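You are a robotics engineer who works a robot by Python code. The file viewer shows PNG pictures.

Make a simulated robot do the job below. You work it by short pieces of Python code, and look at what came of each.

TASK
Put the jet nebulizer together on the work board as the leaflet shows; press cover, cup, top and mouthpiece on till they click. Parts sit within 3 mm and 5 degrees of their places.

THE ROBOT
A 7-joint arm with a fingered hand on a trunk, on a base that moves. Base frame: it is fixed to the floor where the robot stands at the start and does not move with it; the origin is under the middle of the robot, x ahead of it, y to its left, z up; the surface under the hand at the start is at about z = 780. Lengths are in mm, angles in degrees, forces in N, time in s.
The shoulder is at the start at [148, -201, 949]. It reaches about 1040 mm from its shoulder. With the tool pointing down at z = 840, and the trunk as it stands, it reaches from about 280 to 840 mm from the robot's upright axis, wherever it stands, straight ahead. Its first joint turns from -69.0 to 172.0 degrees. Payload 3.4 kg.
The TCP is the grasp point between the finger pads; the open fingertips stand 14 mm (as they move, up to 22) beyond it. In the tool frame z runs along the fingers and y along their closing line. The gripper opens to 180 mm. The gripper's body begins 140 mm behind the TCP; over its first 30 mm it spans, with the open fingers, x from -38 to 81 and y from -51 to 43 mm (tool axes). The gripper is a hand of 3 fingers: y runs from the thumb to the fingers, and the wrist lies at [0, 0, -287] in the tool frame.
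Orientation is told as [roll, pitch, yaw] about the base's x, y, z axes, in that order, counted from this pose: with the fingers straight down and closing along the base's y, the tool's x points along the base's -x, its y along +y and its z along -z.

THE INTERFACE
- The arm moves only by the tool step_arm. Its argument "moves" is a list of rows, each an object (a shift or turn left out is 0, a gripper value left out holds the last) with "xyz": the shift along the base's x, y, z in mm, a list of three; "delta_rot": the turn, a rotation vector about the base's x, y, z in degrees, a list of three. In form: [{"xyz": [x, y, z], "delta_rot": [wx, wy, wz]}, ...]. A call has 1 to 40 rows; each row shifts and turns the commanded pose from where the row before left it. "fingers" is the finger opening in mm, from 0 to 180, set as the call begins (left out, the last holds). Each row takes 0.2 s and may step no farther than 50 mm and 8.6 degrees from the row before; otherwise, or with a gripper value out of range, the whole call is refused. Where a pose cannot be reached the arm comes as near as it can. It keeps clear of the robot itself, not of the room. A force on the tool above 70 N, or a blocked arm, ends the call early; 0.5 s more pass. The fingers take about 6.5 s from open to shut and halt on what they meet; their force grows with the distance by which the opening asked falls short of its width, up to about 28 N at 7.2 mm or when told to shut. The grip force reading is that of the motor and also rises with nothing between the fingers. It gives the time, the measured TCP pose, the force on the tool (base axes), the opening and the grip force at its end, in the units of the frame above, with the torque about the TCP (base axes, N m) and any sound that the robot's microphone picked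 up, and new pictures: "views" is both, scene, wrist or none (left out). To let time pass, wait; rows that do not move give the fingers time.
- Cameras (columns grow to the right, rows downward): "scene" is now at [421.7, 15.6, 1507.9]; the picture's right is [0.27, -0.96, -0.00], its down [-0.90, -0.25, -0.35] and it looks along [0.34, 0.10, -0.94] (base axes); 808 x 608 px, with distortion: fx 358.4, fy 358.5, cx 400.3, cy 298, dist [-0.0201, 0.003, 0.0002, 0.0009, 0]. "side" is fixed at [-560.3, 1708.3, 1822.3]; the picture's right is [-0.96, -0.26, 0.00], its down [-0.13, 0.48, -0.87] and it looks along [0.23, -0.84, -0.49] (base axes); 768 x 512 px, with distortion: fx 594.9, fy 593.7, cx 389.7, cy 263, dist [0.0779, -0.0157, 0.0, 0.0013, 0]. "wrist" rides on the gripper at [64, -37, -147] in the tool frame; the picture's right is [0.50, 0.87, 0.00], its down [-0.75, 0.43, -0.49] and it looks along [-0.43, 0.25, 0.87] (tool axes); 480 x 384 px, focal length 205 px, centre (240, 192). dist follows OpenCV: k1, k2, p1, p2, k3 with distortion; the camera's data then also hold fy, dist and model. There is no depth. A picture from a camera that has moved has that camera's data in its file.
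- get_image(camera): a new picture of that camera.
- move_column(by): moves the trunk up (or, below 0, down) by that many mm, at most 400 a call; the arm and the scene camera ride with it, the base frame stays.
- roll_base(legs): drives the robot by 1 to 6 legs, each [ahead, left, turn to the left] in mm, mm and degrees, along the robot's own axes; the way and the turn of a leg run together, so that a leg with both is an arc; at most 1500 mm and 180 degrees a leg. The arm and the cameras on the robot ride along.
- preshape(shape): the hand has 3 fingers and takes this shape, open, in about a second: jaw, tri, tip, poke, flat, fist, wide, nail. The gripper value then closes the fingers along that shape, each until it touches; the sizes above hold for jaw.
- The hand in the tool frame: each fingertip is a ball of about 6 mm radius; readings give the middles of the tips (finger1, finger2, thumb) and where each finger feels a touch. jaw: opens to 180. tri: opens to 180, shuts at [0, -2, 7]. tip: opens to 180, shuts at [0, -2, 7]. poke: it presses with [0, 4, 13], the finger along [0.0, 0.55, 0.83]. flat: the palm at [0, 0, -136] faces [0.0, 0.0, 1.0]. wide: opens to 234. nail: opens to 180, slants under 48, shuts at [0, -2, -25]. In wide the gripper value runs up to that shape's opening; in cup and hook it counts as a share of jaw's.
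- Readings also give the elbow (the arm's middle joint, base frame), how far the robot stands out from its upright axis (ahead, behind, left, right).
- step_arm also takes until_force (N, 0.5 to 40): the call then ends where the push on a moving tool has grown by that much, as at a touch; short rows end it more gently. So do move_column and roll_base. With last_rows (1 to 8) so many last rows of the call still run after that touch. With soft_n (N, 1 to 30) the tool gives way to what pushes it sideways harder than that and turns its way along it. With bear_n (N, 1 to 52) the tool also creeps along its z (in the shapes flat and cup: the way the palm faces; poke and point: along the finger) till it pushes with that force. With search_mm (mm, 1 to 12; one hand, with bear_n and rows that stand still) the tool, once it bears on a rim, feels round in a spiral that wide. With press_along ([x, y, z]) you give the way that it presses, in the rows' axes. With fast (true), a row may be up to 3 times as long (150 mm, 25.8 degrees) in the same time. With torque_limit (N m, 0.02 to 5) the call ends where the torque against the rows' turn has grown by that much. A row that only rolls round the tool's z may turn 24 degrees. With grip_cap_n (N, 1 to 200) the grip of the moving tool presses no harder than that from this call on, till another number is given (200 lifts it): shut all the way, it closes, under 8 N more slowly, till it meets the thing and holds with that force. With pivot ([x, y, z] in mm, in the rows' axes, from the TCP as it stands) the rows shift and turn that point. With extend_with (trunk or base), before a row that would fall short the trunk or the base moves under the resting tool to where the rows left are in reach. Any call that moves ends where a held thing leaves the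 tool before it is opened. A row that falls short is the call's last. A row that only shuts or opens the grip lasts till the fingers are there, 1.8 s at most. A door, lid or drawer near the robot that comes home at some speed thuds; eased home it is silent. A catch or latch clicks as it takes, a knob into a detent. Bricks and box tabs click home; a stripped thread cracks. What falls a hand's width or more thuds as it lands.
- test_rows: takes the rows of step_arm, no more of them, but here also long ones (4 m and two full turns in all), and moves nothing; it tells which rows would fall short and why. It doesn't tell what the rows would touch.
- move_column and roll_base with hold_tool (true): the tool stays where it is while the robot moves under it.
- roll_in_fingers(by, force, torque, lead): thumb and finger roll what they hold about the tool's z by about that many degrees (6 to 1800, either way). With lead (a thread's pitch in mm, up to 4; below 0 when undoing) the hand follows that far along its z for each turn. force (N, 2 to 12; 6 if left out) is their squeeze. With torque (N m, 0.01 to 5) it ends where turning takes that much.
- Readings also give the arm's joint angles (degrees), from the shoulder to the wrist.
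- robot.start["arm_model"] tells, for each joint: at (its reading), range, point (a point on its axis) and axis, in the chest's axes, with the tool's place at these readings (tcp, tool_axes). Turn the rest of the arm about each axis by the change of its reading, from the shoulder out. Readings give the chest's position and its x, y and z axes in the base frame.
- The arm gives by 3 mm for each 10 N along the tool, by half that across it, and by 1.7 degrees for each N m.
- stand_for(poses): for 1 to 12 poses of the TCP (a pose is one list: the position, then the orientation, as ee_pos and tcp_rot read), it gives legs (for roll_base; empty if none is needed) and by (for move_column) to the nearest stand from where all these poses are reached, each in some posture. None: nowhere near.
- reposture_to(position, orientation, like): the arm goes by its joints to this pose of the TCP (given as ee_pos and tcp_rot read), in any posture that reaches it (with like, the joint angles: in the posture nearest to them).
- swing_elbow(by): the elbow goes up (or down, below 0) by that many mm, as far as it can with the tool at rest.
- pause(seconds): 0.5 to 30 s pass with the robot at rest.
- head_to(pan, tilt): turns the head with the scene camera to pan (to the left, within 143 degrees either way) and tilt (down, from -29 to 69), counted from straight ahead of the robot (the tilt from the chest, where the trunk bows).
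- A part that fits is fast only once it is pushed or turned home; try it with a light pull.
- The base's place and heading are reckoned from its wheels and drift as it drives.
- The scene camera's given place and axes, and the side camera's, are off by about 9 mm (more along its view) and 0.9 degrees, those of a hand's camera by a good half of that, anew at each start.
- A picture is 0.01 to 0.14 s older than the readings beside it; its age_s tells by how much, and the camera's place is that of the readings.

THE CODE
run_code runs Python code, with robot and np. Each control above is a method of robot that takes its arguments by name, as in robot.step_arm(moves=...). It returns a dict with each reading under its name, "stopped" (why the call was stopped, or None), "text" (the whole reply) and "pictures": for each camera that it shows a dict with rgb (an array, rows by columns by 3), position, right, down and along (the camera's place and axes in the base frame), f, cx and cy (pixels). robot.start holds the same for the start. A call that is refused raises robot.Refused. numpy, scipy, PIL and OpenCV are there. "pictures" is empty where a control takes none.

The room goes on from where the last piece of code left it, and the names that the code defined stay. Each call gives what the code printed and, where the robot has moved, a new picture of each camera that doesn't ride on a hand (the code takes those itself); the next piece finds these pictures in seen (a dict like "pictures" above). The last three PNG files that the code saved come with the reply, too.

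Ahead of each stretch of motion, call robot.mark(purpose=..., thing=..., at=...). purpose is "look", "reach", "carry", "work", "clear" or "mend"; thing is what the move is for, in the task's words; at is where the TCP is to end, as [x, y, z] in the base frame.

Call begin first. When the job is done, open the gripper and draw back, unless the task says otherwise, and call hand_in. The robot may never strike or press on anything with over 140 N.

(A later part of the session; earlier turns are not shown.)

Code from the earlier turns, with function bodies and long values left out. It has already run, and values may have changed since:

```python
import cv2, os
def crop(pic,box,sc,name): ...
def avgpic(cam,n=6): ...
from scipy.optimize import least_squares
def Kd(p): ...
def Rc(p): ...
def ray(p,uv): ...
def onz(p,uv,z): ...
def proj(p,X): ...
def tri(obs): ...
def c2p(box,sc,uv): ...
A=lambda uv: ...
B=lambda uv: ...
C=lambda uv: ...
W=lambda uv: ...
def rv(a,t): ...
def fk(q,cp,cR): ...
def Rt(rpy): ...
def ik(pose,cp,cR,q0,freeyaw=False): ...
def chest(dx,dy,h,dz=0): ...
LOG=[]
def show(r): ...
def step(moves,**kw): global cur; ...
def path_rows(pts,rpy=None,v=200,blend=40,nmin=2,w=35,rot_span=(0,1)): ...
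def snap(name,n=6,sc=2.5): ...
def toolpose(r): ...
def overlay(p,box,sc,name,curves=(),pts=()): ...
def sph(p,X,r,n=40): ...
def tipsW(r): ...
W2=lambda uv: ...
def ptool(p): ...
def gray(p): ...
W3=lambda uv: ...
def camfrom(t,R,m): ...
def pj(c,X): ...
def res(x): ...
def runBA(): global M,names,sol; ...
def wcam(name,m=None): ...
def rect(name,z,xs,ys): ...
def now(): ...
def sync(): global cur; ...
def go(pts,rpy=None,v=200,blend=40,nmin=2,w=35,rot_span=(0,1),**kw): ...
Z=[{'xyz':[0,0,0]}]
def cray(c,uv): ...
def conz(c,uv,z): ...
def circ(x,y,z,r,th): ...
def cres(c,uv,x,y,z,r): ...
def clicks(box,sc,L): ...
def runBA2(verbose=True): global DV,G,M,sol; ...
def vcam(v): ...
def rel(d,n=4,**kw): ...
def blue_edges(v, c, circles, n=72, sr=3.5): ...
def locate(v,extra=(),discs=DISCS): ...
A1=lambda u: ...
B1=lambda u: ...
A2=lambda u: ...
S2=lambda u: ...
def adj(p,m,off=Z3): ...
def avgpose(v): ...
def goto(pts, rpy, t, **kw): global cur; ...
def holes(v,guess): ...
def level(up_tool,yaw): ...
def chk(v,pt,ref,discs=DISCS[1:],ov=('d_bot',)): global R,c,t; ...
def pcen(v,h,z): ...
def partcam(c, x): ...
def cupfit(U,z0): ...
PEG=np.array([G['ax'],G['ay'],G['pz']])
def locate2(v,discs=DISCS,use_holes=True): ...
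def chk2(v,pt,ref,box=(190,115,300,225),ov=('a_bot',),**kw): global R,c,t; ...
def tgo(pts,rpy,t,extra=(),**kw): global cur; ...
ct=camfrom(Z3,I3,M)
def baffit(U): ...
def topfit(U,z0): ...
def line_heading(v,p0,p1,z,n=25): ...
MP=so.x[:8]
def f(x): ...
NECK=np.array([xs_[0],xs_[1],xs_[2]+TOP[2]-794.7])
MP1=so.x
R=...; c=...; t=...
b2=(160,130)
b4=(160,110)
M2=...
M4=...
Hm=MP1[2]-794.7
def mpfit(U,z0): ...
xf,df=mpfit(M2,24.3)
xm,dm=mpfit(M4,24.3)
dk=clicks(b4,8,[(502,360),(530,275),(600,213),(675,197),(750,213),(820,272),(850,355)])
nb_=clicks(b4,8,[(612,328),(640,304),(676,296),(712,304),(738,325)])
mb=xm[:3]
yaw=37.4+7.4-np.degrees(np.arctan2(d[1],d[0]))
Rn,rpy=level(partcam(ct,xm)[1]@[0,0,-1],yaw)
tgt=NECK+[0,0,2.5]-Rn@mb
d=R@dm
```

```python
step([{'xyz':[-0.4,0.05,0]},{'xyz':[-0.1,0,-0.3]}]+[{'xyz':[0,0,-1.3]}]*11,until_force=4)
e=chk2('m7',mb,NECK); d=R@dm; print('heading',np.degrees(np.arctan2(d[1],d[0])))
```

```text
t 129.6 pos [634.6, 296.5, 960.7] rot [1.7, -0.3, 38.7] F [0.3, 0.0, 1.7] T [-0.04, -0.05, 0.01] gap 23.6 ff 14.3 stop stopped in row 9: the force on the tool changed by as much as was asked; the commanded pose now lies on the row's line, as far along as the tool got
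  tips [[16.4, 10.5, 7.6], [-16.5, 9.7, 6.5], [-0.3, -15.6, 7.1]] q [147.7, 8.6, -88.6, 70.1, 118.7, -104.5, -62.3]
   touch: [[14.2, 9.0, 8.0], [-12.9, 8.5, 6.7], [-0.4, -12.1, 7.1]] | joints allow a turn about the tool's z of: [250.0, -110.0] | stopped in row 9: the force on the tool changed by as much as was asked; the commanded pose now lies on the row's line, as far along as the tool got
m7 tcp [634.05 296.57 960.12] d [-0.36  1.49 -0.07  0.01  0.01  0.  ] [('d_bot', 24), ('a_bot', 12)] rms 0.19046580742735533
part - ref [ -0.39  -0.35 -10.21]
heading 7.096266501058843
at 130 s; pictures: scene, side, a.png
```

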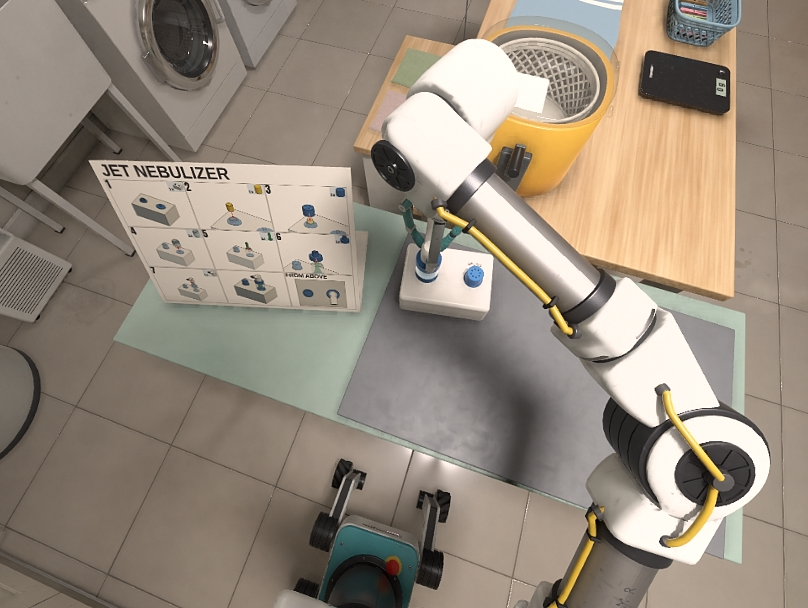

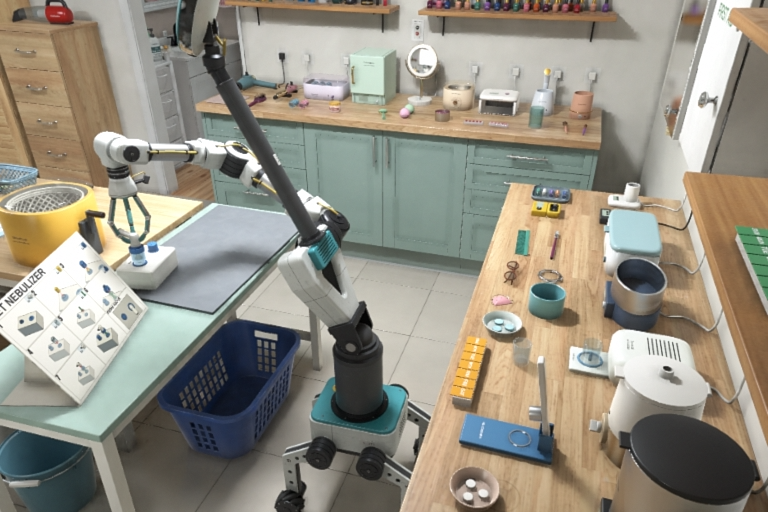

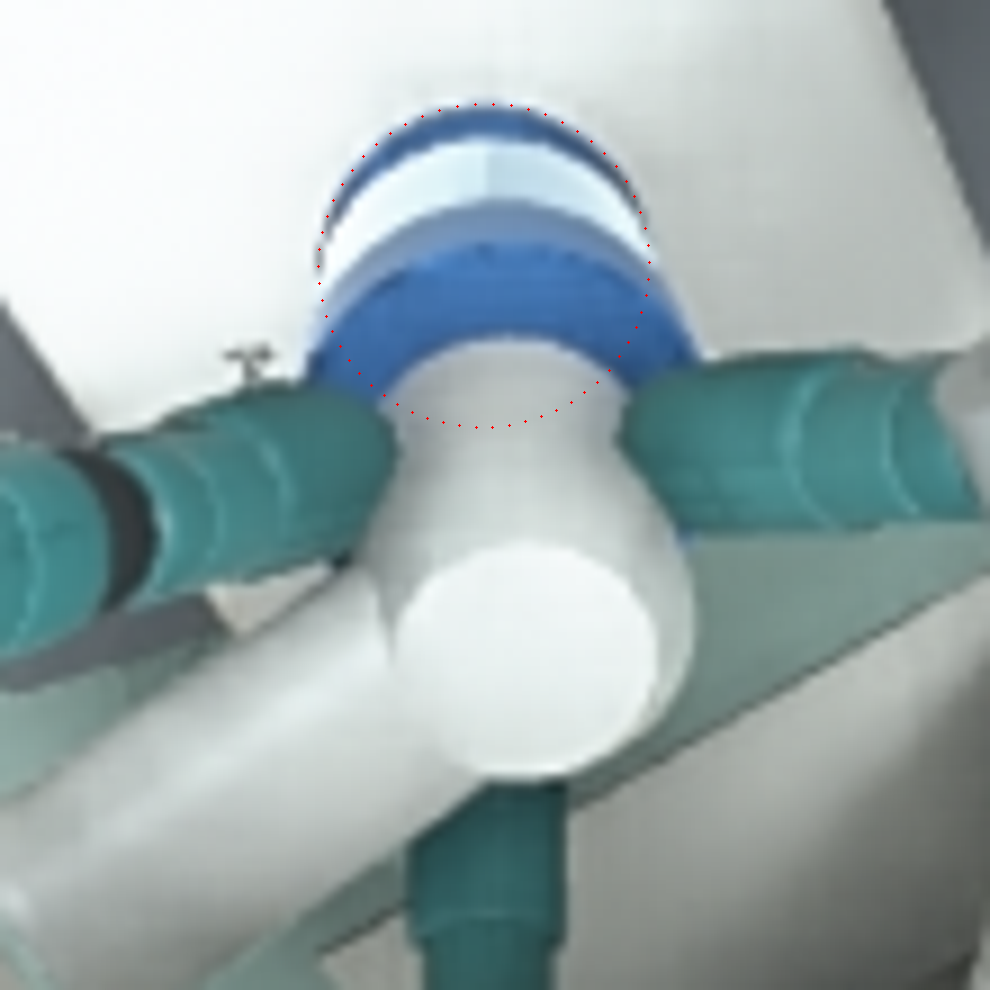

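```python
robot.mark(purpose='work',thing='mouthpiece',at=[634.2,296.7,958])
step([{'xyz':[0,0,-1]}]*8,until_force=15,grip_cap_n=18)
e=chk2('m8',mb,NECK); d=R@dm; print('heading',np.degrees(np.arctan2(d[1],d[0])))
```

```text
t 131.5 pos [634.7, 297.2, 956.7] rot [1.6, -0.5, 38.8] F [2.6, -2.0, 10.0] T [-0.05, -0.04, 0.02] gap 24.9 ff 17.3 stop None
  tips [[17.6, 10.4, 6.7], [-16.5, 9.7, 6.5], [-0.8, -14.5, 6.3]] q [147.3, 8.7, -88.5, 70.5, 118.4, -104.2, -62.1]
   touch: [[14.6, 9.5, 5.2], [-12.7, 8.5, 6.7], [-0.2, -11.4, 6.2]] | joints allow a turn about the tool's z of: [250.0, -110.0]
m8 tcp [634.34 296.67 956.88] d [-0.77  0.69 -0.59 -0.    0.01 -0.01] [('d_bot', 24), ('a_bot', 12)] rms 0.13939485691697226
part - ref [ -0.07  -0.18 -13.45]
heading 7.09741983076701
at 132 s; pictures: scene, side, a.png
```

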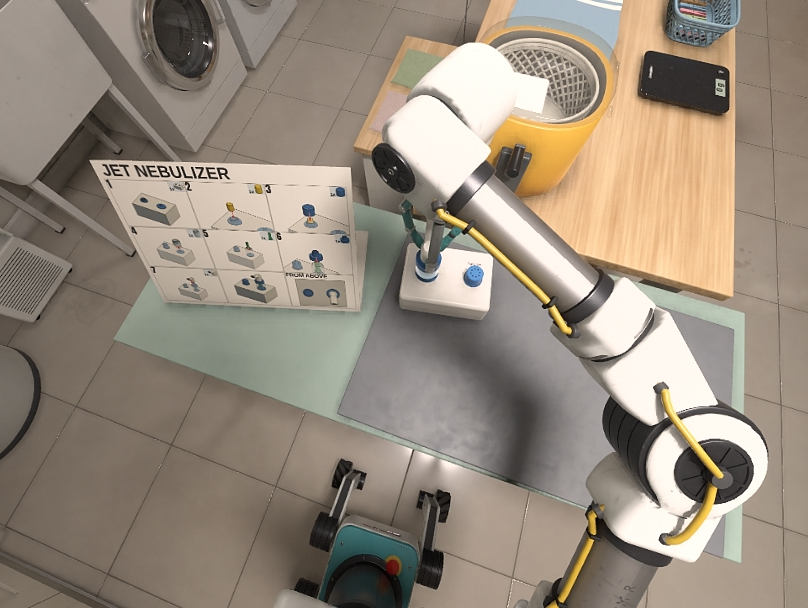

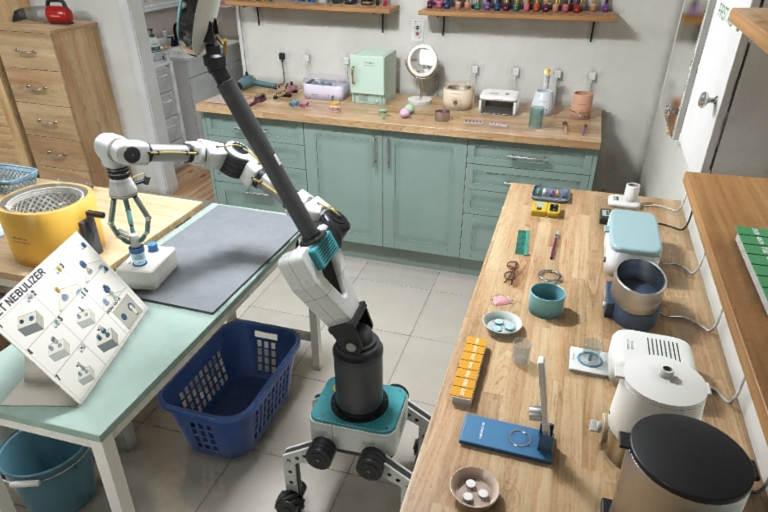

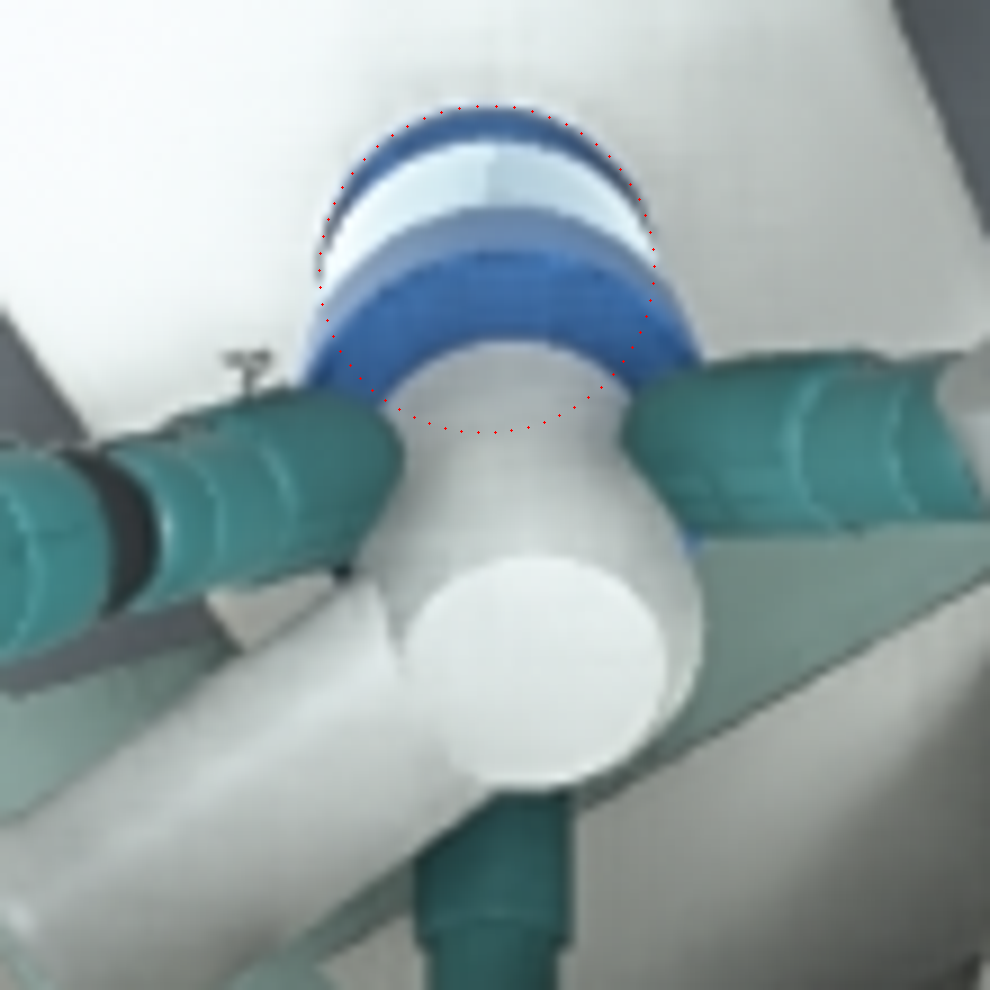

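```python
step([{'xyz':[0.1,-0.08,-1]}]*6,until_force=12,grip_cap_n=24)
e=chk2('m9',mb,NECK); d=R@dm; print('heading',np.degrees(np.arctan2(d[1],d[0])))
```

```text
t 132.9 pos [636.2, 296.6, 951.8] rot [1.6, -0.6, 38.8] F [1.3, -0.3, 12.0] T [-0.02, 0.02, 0.0] gap 25.2 ff 24.2 stop None
  tips [[17.6, 10.4, 6.7], [-15.8, 9.8, 6.3], [-0.8, -14.5, 6.3]] q [146.9, 9.1, -88.5, 71.3, 118.1, -103.7, -61.9]
   touch: [[13.7, 8.4, 4.6], [-13.0, 9.3, 6.4], [0.1, -10.6, 5.2]] | joints allow a turn about the tool's z of: [250.0, -110.0] | heard: snap
m9 tcp [634.58 296.44 951.99] d [-0.44 -0.03 -0.36 -0.    0.01 -0.02] [('d_bot', 24), ('a_bot', 13)] rms 0.12141200340958837
part - ref [  0.17  -0.38 -18.33]
heading 7.136651158940542
at 133 s; pictures: scene, side, a.png
```

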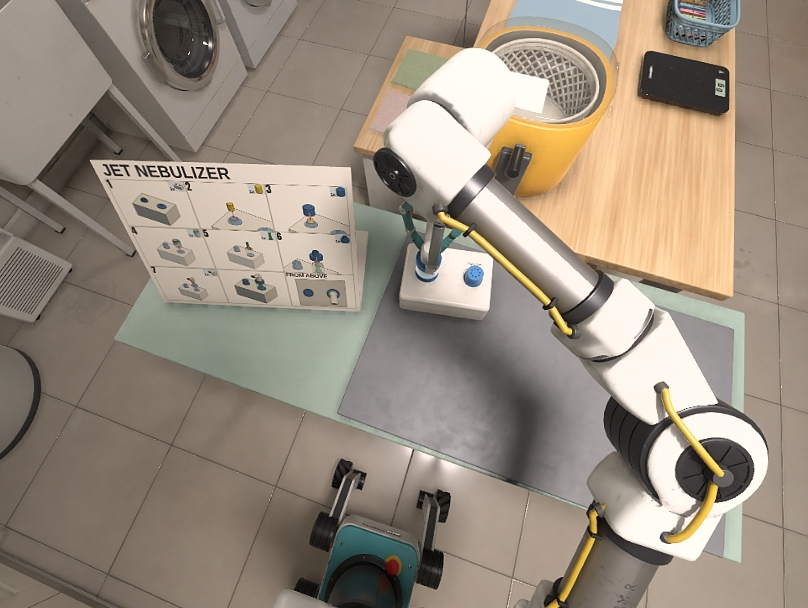

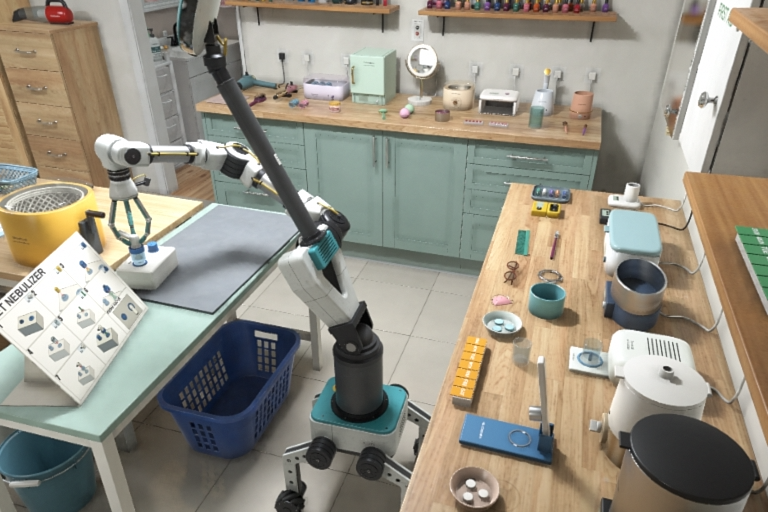

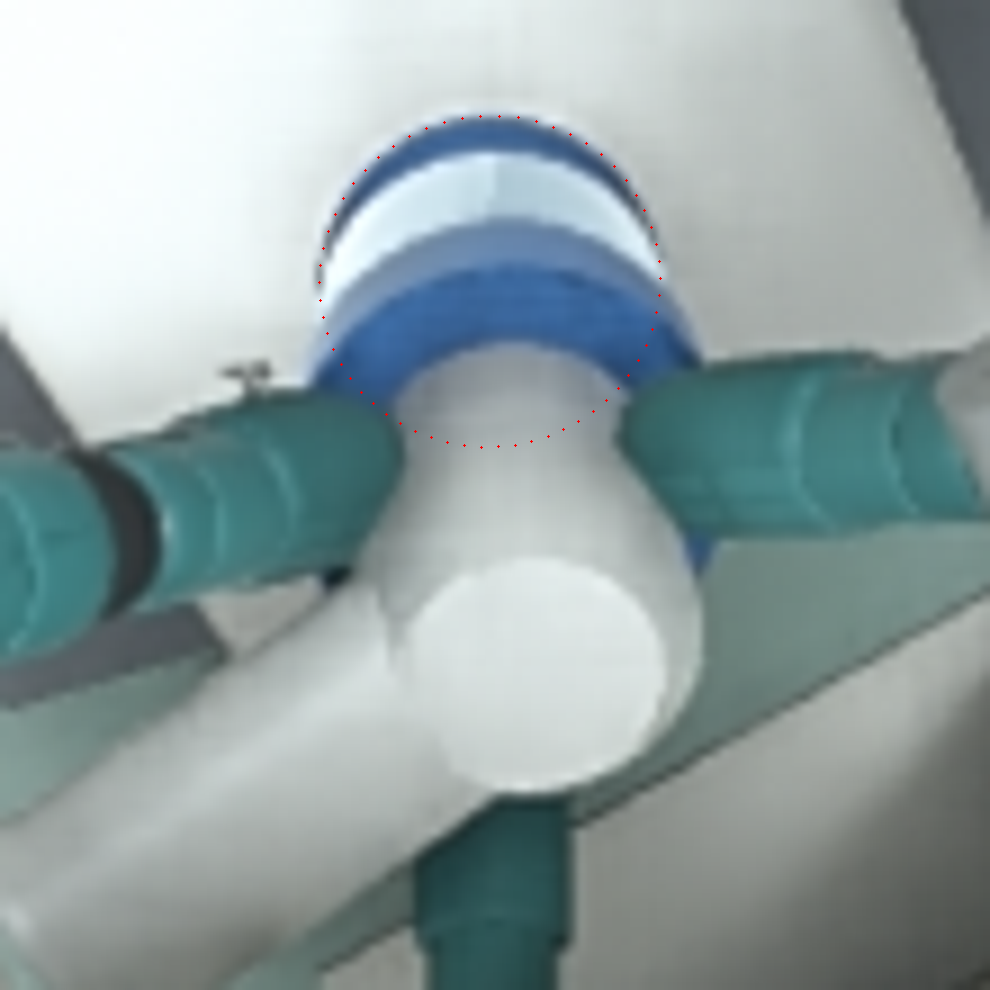

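```python
step([{'xyz':[0,0,-1]}]*3,until_force=7)
e=chk2('m10',mb,NECK); os.rename('a.png','b.png')
F=LOG[-1]['ft_force'][2]; up=(F+3)*0.52; print(up)
step([{'xyz':[0,0,up*k]} for k in (.22,.26,.24,.18,.1)]+Z*2)
e=chk2('m11',mb,NECK)
```

```text
t 133.8 pos [636.2, 296.4, 951.3] rot [1.6, -0.5, 38.6] F [2.0, -0.2, 17.3] T [0.01, 0.03, -0.01] gap 25.1 ff 23.9 stop None
  tips [[17.6, 10.4, 6.7], [-15.8, 9.8, 6.3], [-0.6, -14.0, 6.2]] q [146.7, 9.2, -88.5, 71.4, 117.9, -103.6, -61.9]
   touch: [[14.0, 9.2, 6.3], [-12.8, 9.1, 6.3], [-0.5, -11.6, 6.1]] | joints allow a turn about the tool's z of: [250.0, -110.0]
m10 tcp [634.5  296.2  951.43] d [-0.5  -0.36 -0.25 -0.01  0.02 -0.01] [('d_bot', 23), ('a_bot', 14)] rms 0.14719041225586346
part - ref [  0.15  -0.57 -18.9 ]
10.556000000000001
t 135.8 pos [635.1, 295.9, 955.2] rot [1.6, -0.1, 38.7] F [-0.9, 0.2, -2.0] T [-0.04, -0.02, -0.02] gap 24.0 ff 24.6 stop None
  tips [[16.5, 11.1, 6.0], [-16.6, 10.1, 7.0], [-0.2, -15.6, 7.2]] q [147.0, 9.0, -88.1, 71.1, 118.0, -104.4, -61.9]
   mean force: [0.02, 0.79, -1.44] | touch: [[14.2, 8.6, 6.1], [-13.3, 9.5, 7.3], [0.1, -11.0, 7.1]] | joints allow a turn about the tool's z of: [250.0, -110.0]
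m11 tcp [634.73 296.37 954.04] d [-0.07  0.92  0.21  0.01  0.    0.  ] [('d_bot', 24), ('a_bot', 12)] rms 0.1307736447920221
part - ref [  0.25  -0.56 -16.29]
at 136 s; pictures: scene, side, b.png, a.png
```

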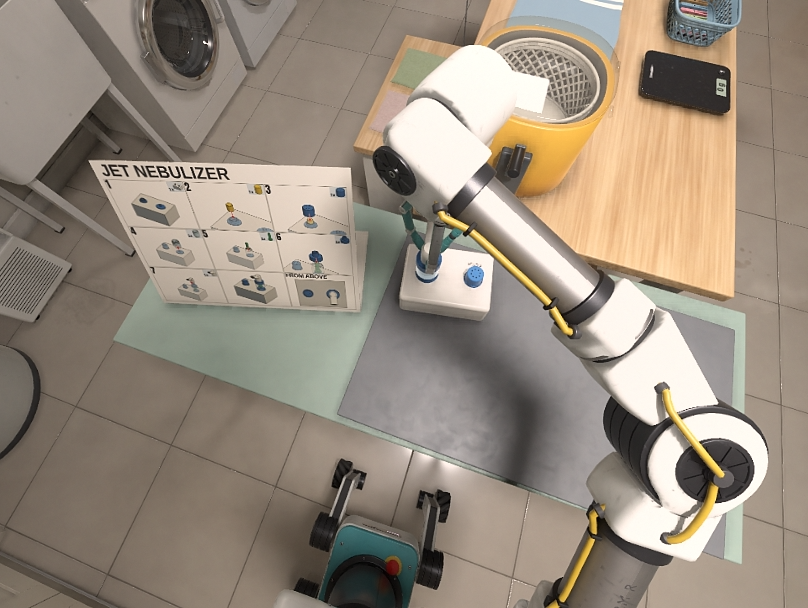

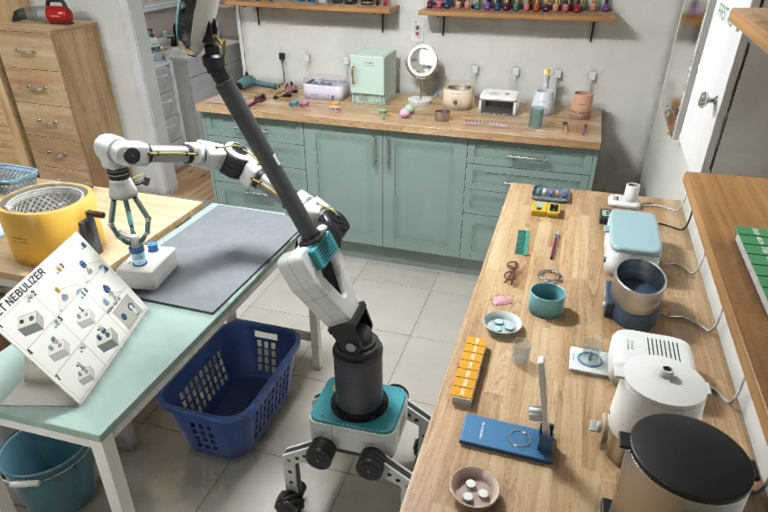

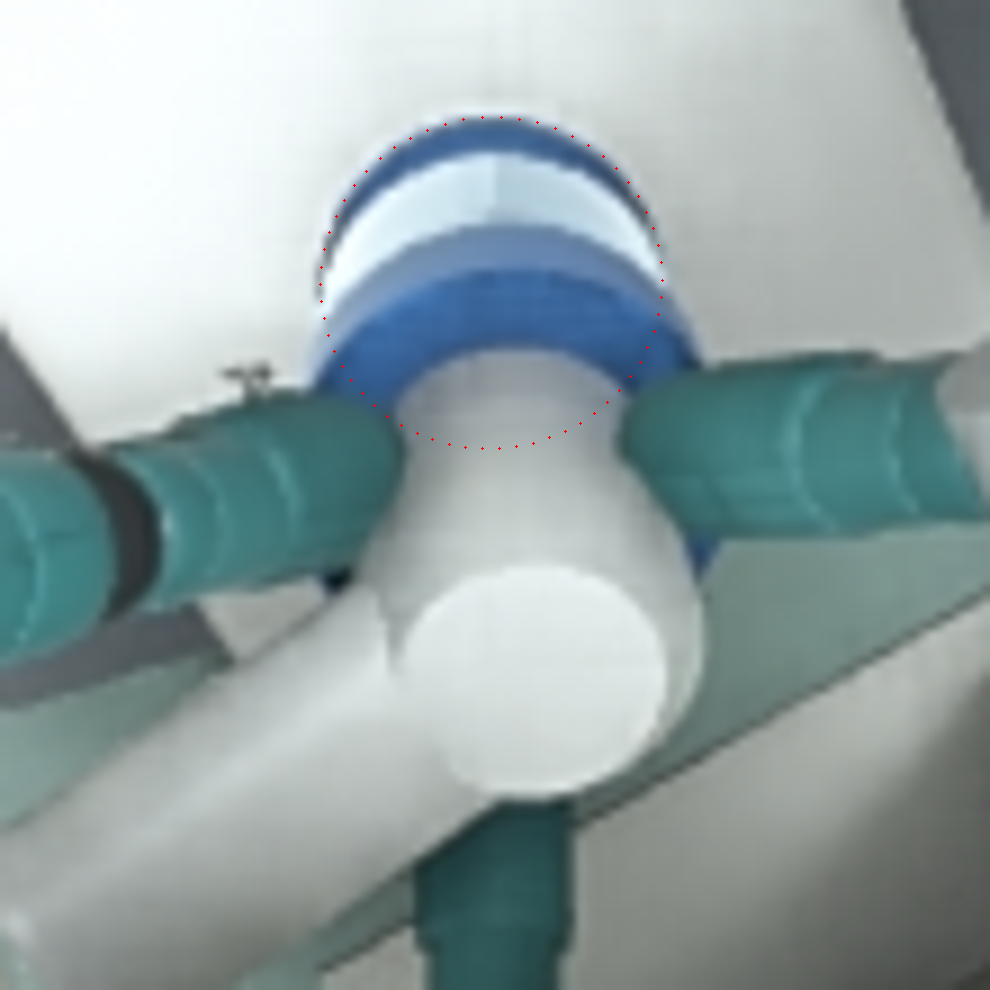

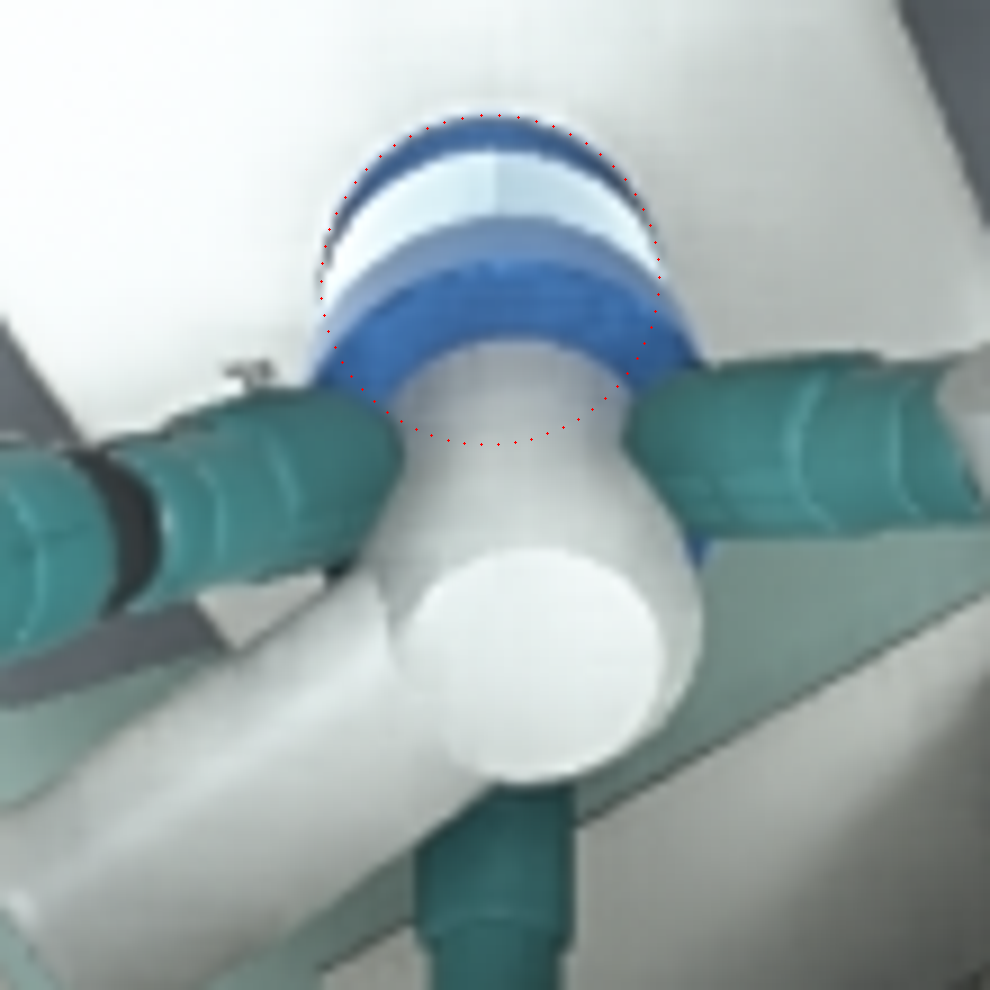

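```python
robot.mark(purpose='clear',thing='mouthpiece',at=[510,150,1020])
step([{'xyz':[0,0,-0.3]}]*2+Z,fingers=48)
if tgo([[634,297,1005]],[0,0,38],t,v=100):
    p=snap('m12'); locate2('m12'); c,t,R=vcam('m12'); crop(p,(170,110,290,220),9,'a.png')
```

```text
t 137.3 pos [635.1, 296.7, 953.0] rot [1.6, -0.1, 38.7] F [-0.4, 0.3, 0.0] T [0.0, 0.0, 0.01] gap 49.9 ff 0.1 stop None
  tips [[26.8, 16.3, 6.5], [-25.5, 15.7, 6.7], [0.3, -29.5, 6.4]] q [146.8, 9.0, -88.1, 71.1, 118.0, -104.3, -61.8]
   joints allow a turn about the tool's z of: [250.0, -110.0]
t 138.7 pos [635.4, 297.7, 1004.0] rot [0.0, 0.1, 38.2] F [0.6, -0.1, -0.5] T [-0.04, 0.01, -0.02] gap 49.9 ff 0.1 stop None
  tips [[26.8, 16.3, 6.5], [-27.2, 16.3, 6.6], [0.3, -29.5, 6.4]] q [150.7, 4.6, -87.3, 61.8, 118.5, -109.8, -64.7]
   joints allow a turn about the tool's z of: [250.0, -110.0]
   settled [ 635.27  297.07 1002.32] [ 0.17  0.08 38.29]
m12 tcp [ 634.92  297.61 1002.9 ] d [-0.35  0.54  0.58  0.01  0.03 -0.01] [('d_bot', 25)] rms 0.12193349197380322
at 139 s; pictures: scene, side, w_m12.png, a.png
```

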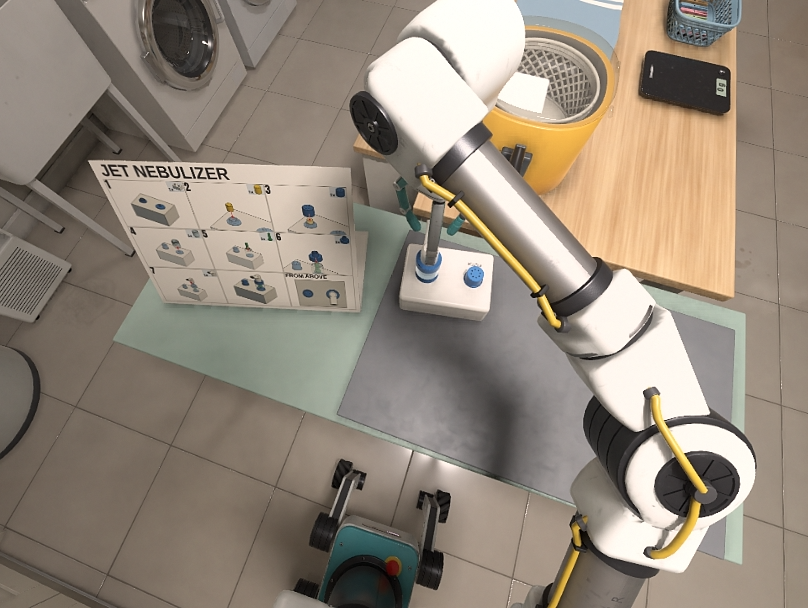

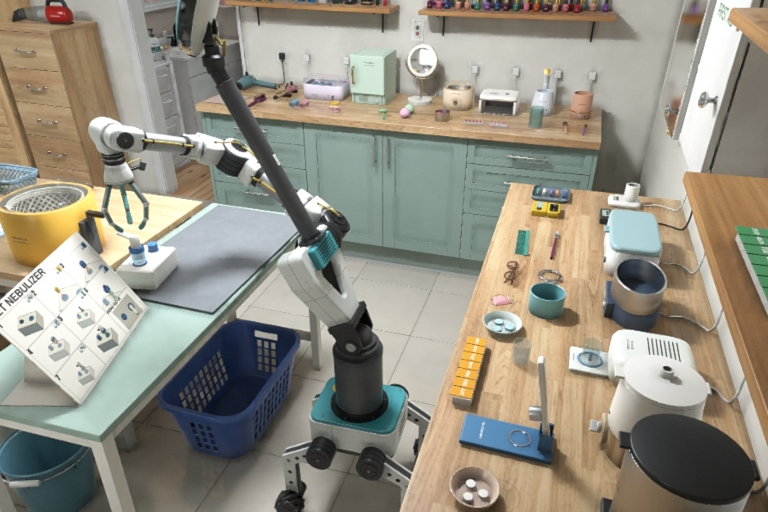

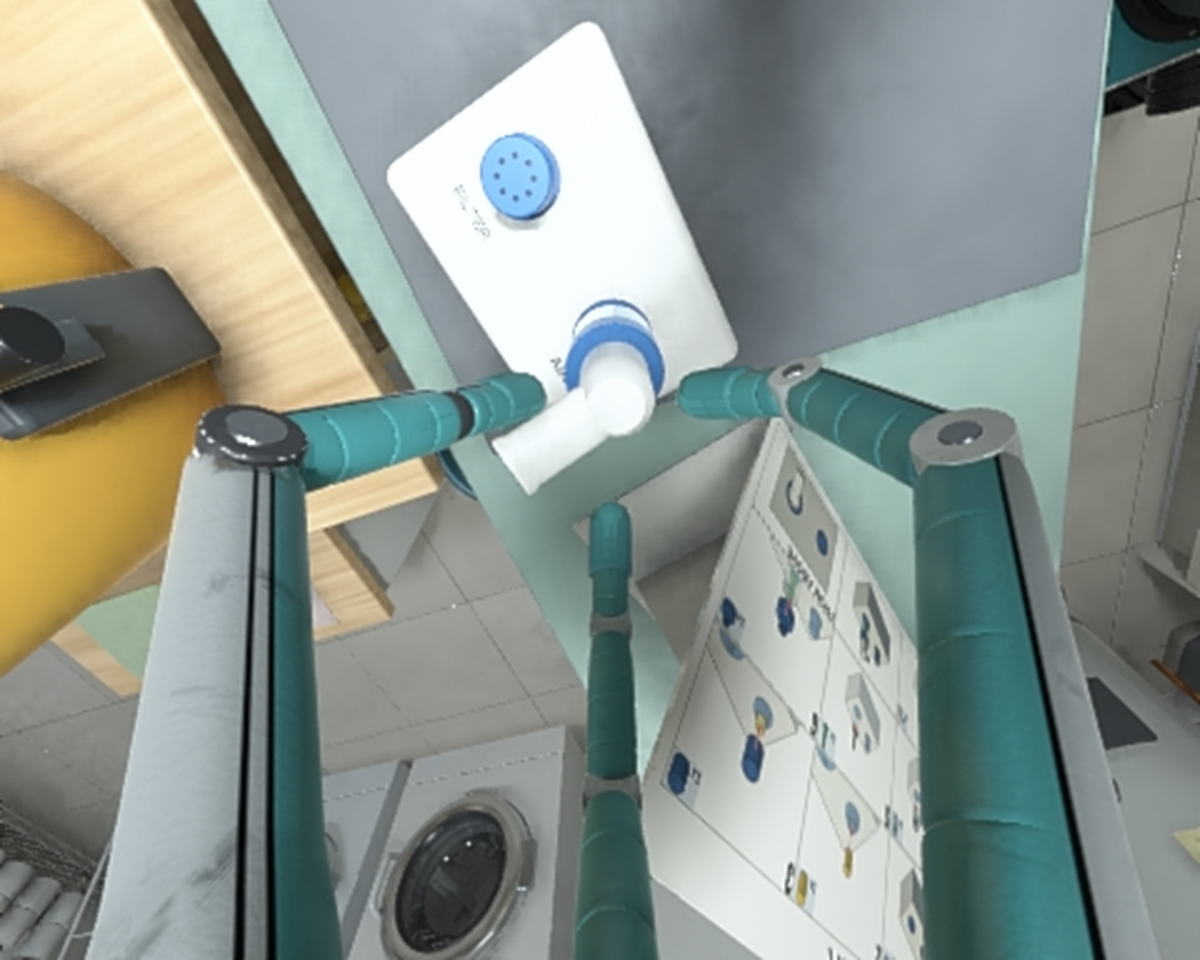

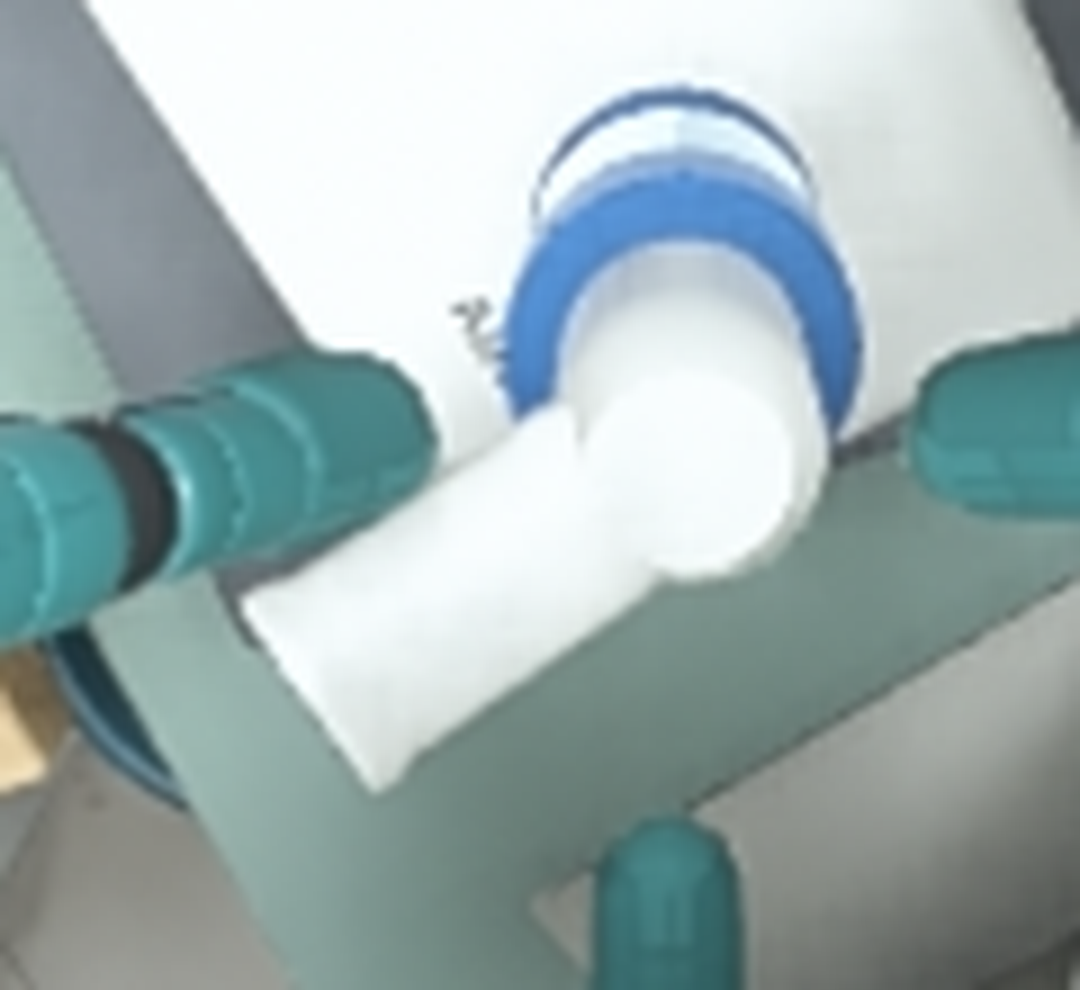

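```python
bf=(170,110); zb=929.7
basec=least_squares(lambda x:cres(c,clicks(bf,9,[(570,315),(615,262),(688,239),(760,262),(805,318)]),x[0],x[1],zb,MP1[4]),[632,298]).x
topc=least_squares(lambda x:cres(c,clicks(bf,9,[(583,470),(612,400),(688,368),(762,398),(795,472),(765,545),(690,578)]),x[0],x[1],zb+Hm,MP1[3]),[632,298]).x
tp=conz(c,clicks(bf,9,[(234,600),(378,795)]),zb+MP[7]-794.7).mean(0)[:2]-topc
print('base',basec,'top',topc,'peg',PEG[:2],'heading',np.degrees(np.arctan2(tp[1],tp[0])),'housing',line_heading('m12',W2((607,45)),W2((728,325)),865))
ok=tgo([[615,280,1010],[490,150,985]],[0,0,20],t,v=160,blend=20,fingers=90)
if ok:
    p=snap('end'); sE=avgpic('scene',4); crop(sE,(385,205,515,330),8,'a.png'); dE=avgpic('side',4); crop(dE,(100,215,190,300),10,'b.png')
```

```text
base [631.82 298.24] top [632.19 297.97] peg [632.48 298.27] heading 6.391890499474197 housing (7.590726483322513, 0.11771410525271042)
t 141.0 pos [491.2, 150.7, 985.0] rot [-0.4, 0.0, 19.7] F [0.3, 0.3, -0.4] T [0.01, 0.0, 0.03] gap 89.4 ff 0.0 stop None
  tips [[44.1, 24.1, 7.1], [-44.6, 25.5, 7.4], [-0.7, -50.8, 6.9]] q [158.4, 36.1, -88.8, 107.3, 131.0, -103.7, -32.8]
   joints allow a turn about the tool's z of: [210.0, -140.0]
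   settled [490.94 151.33 983.73] [-0.28 -0.09 19.75]
at 141 s; pictures: scene, side, w_end.png, a.png, b.png
```

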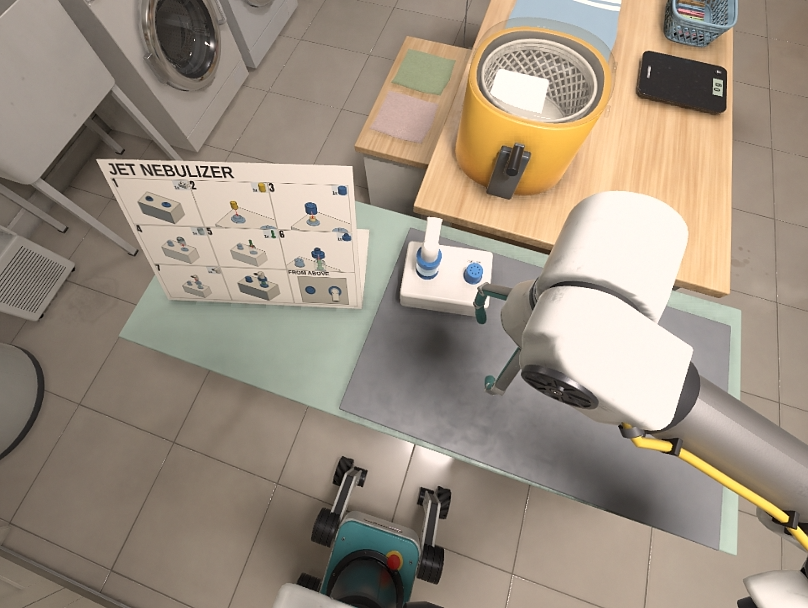

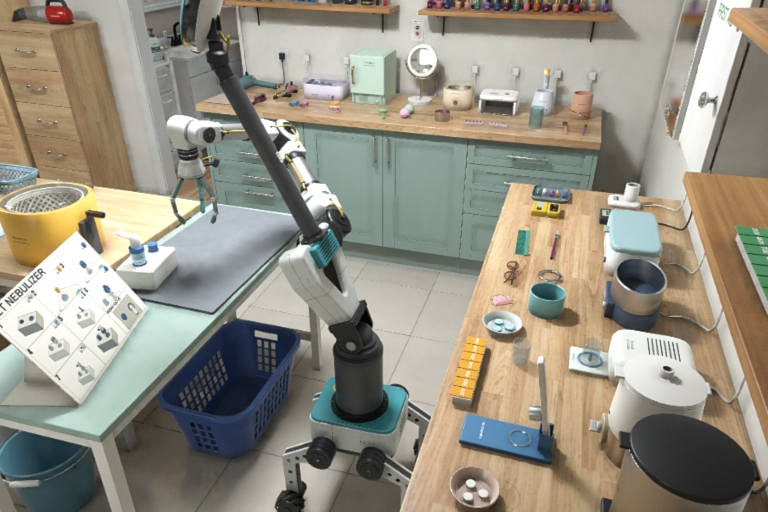

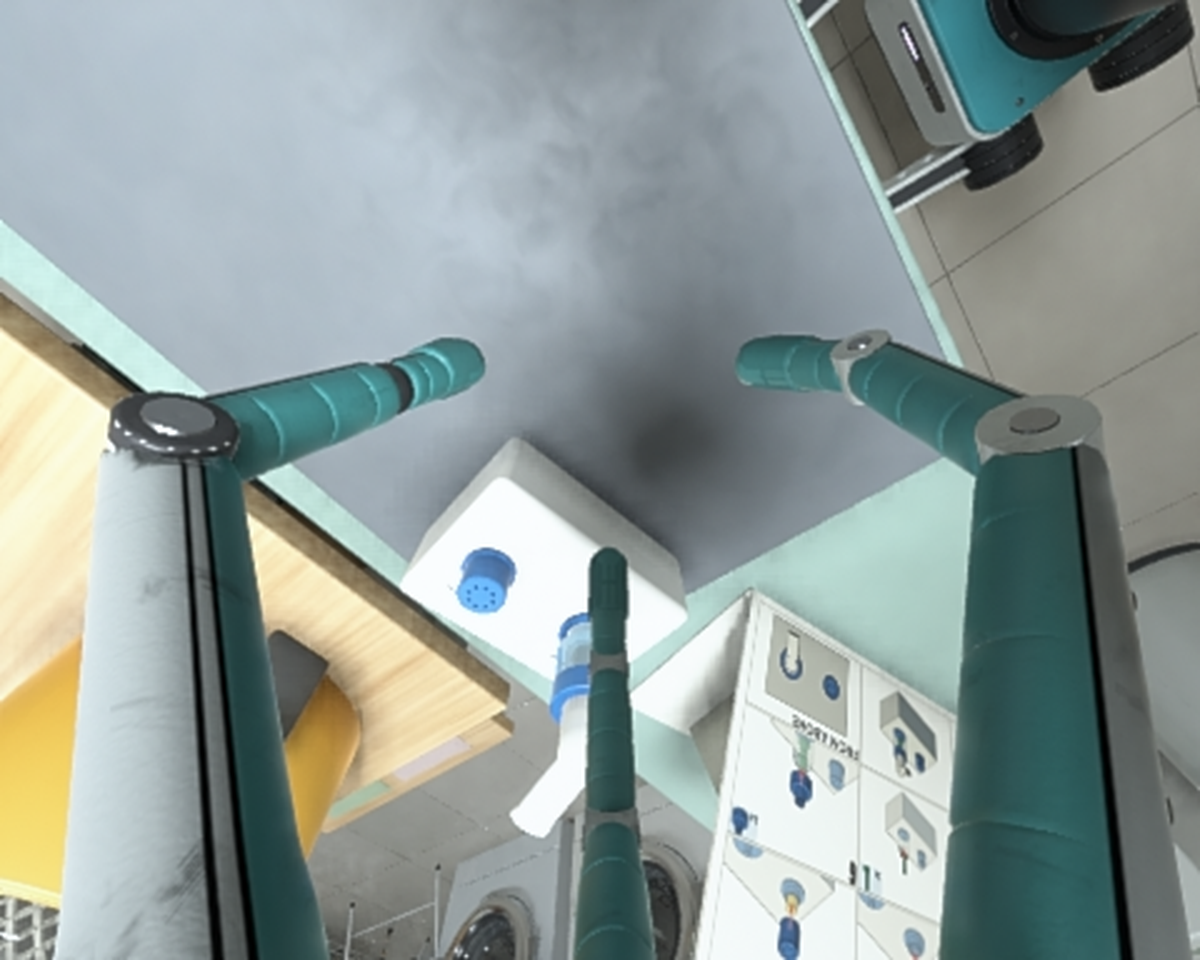

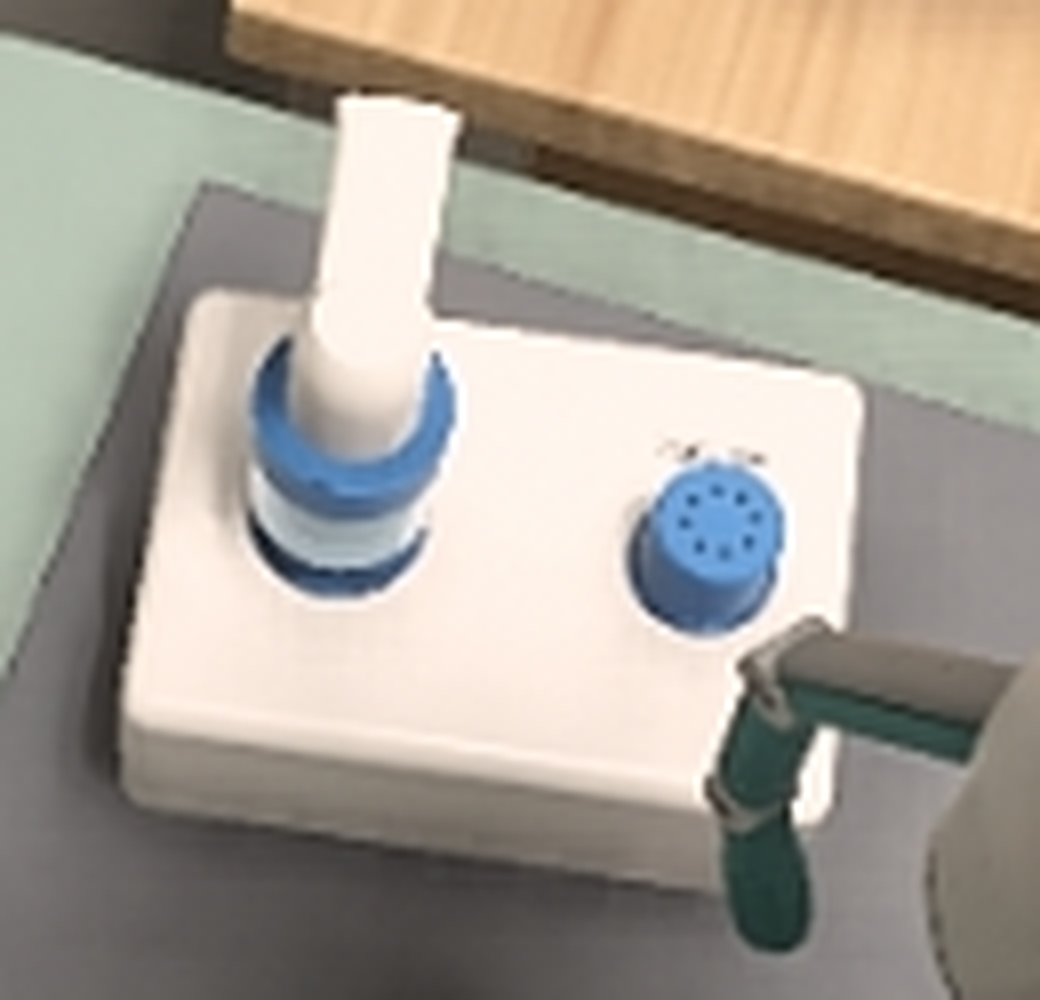

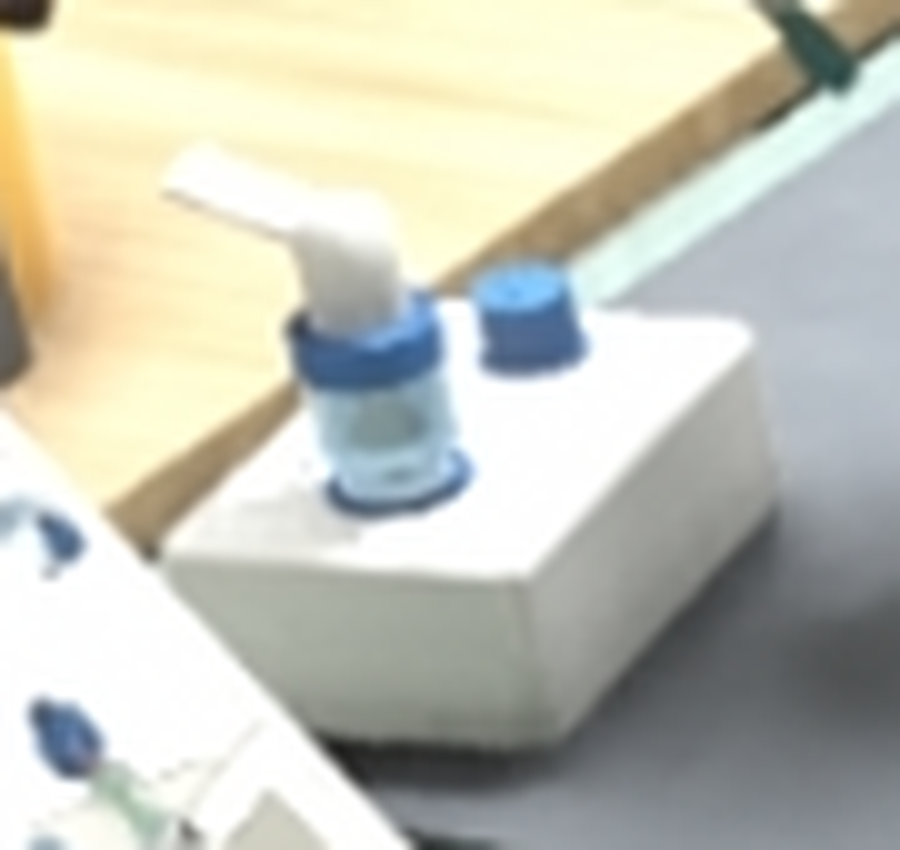

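Request:
hand_in()

```text
Handed in.
```

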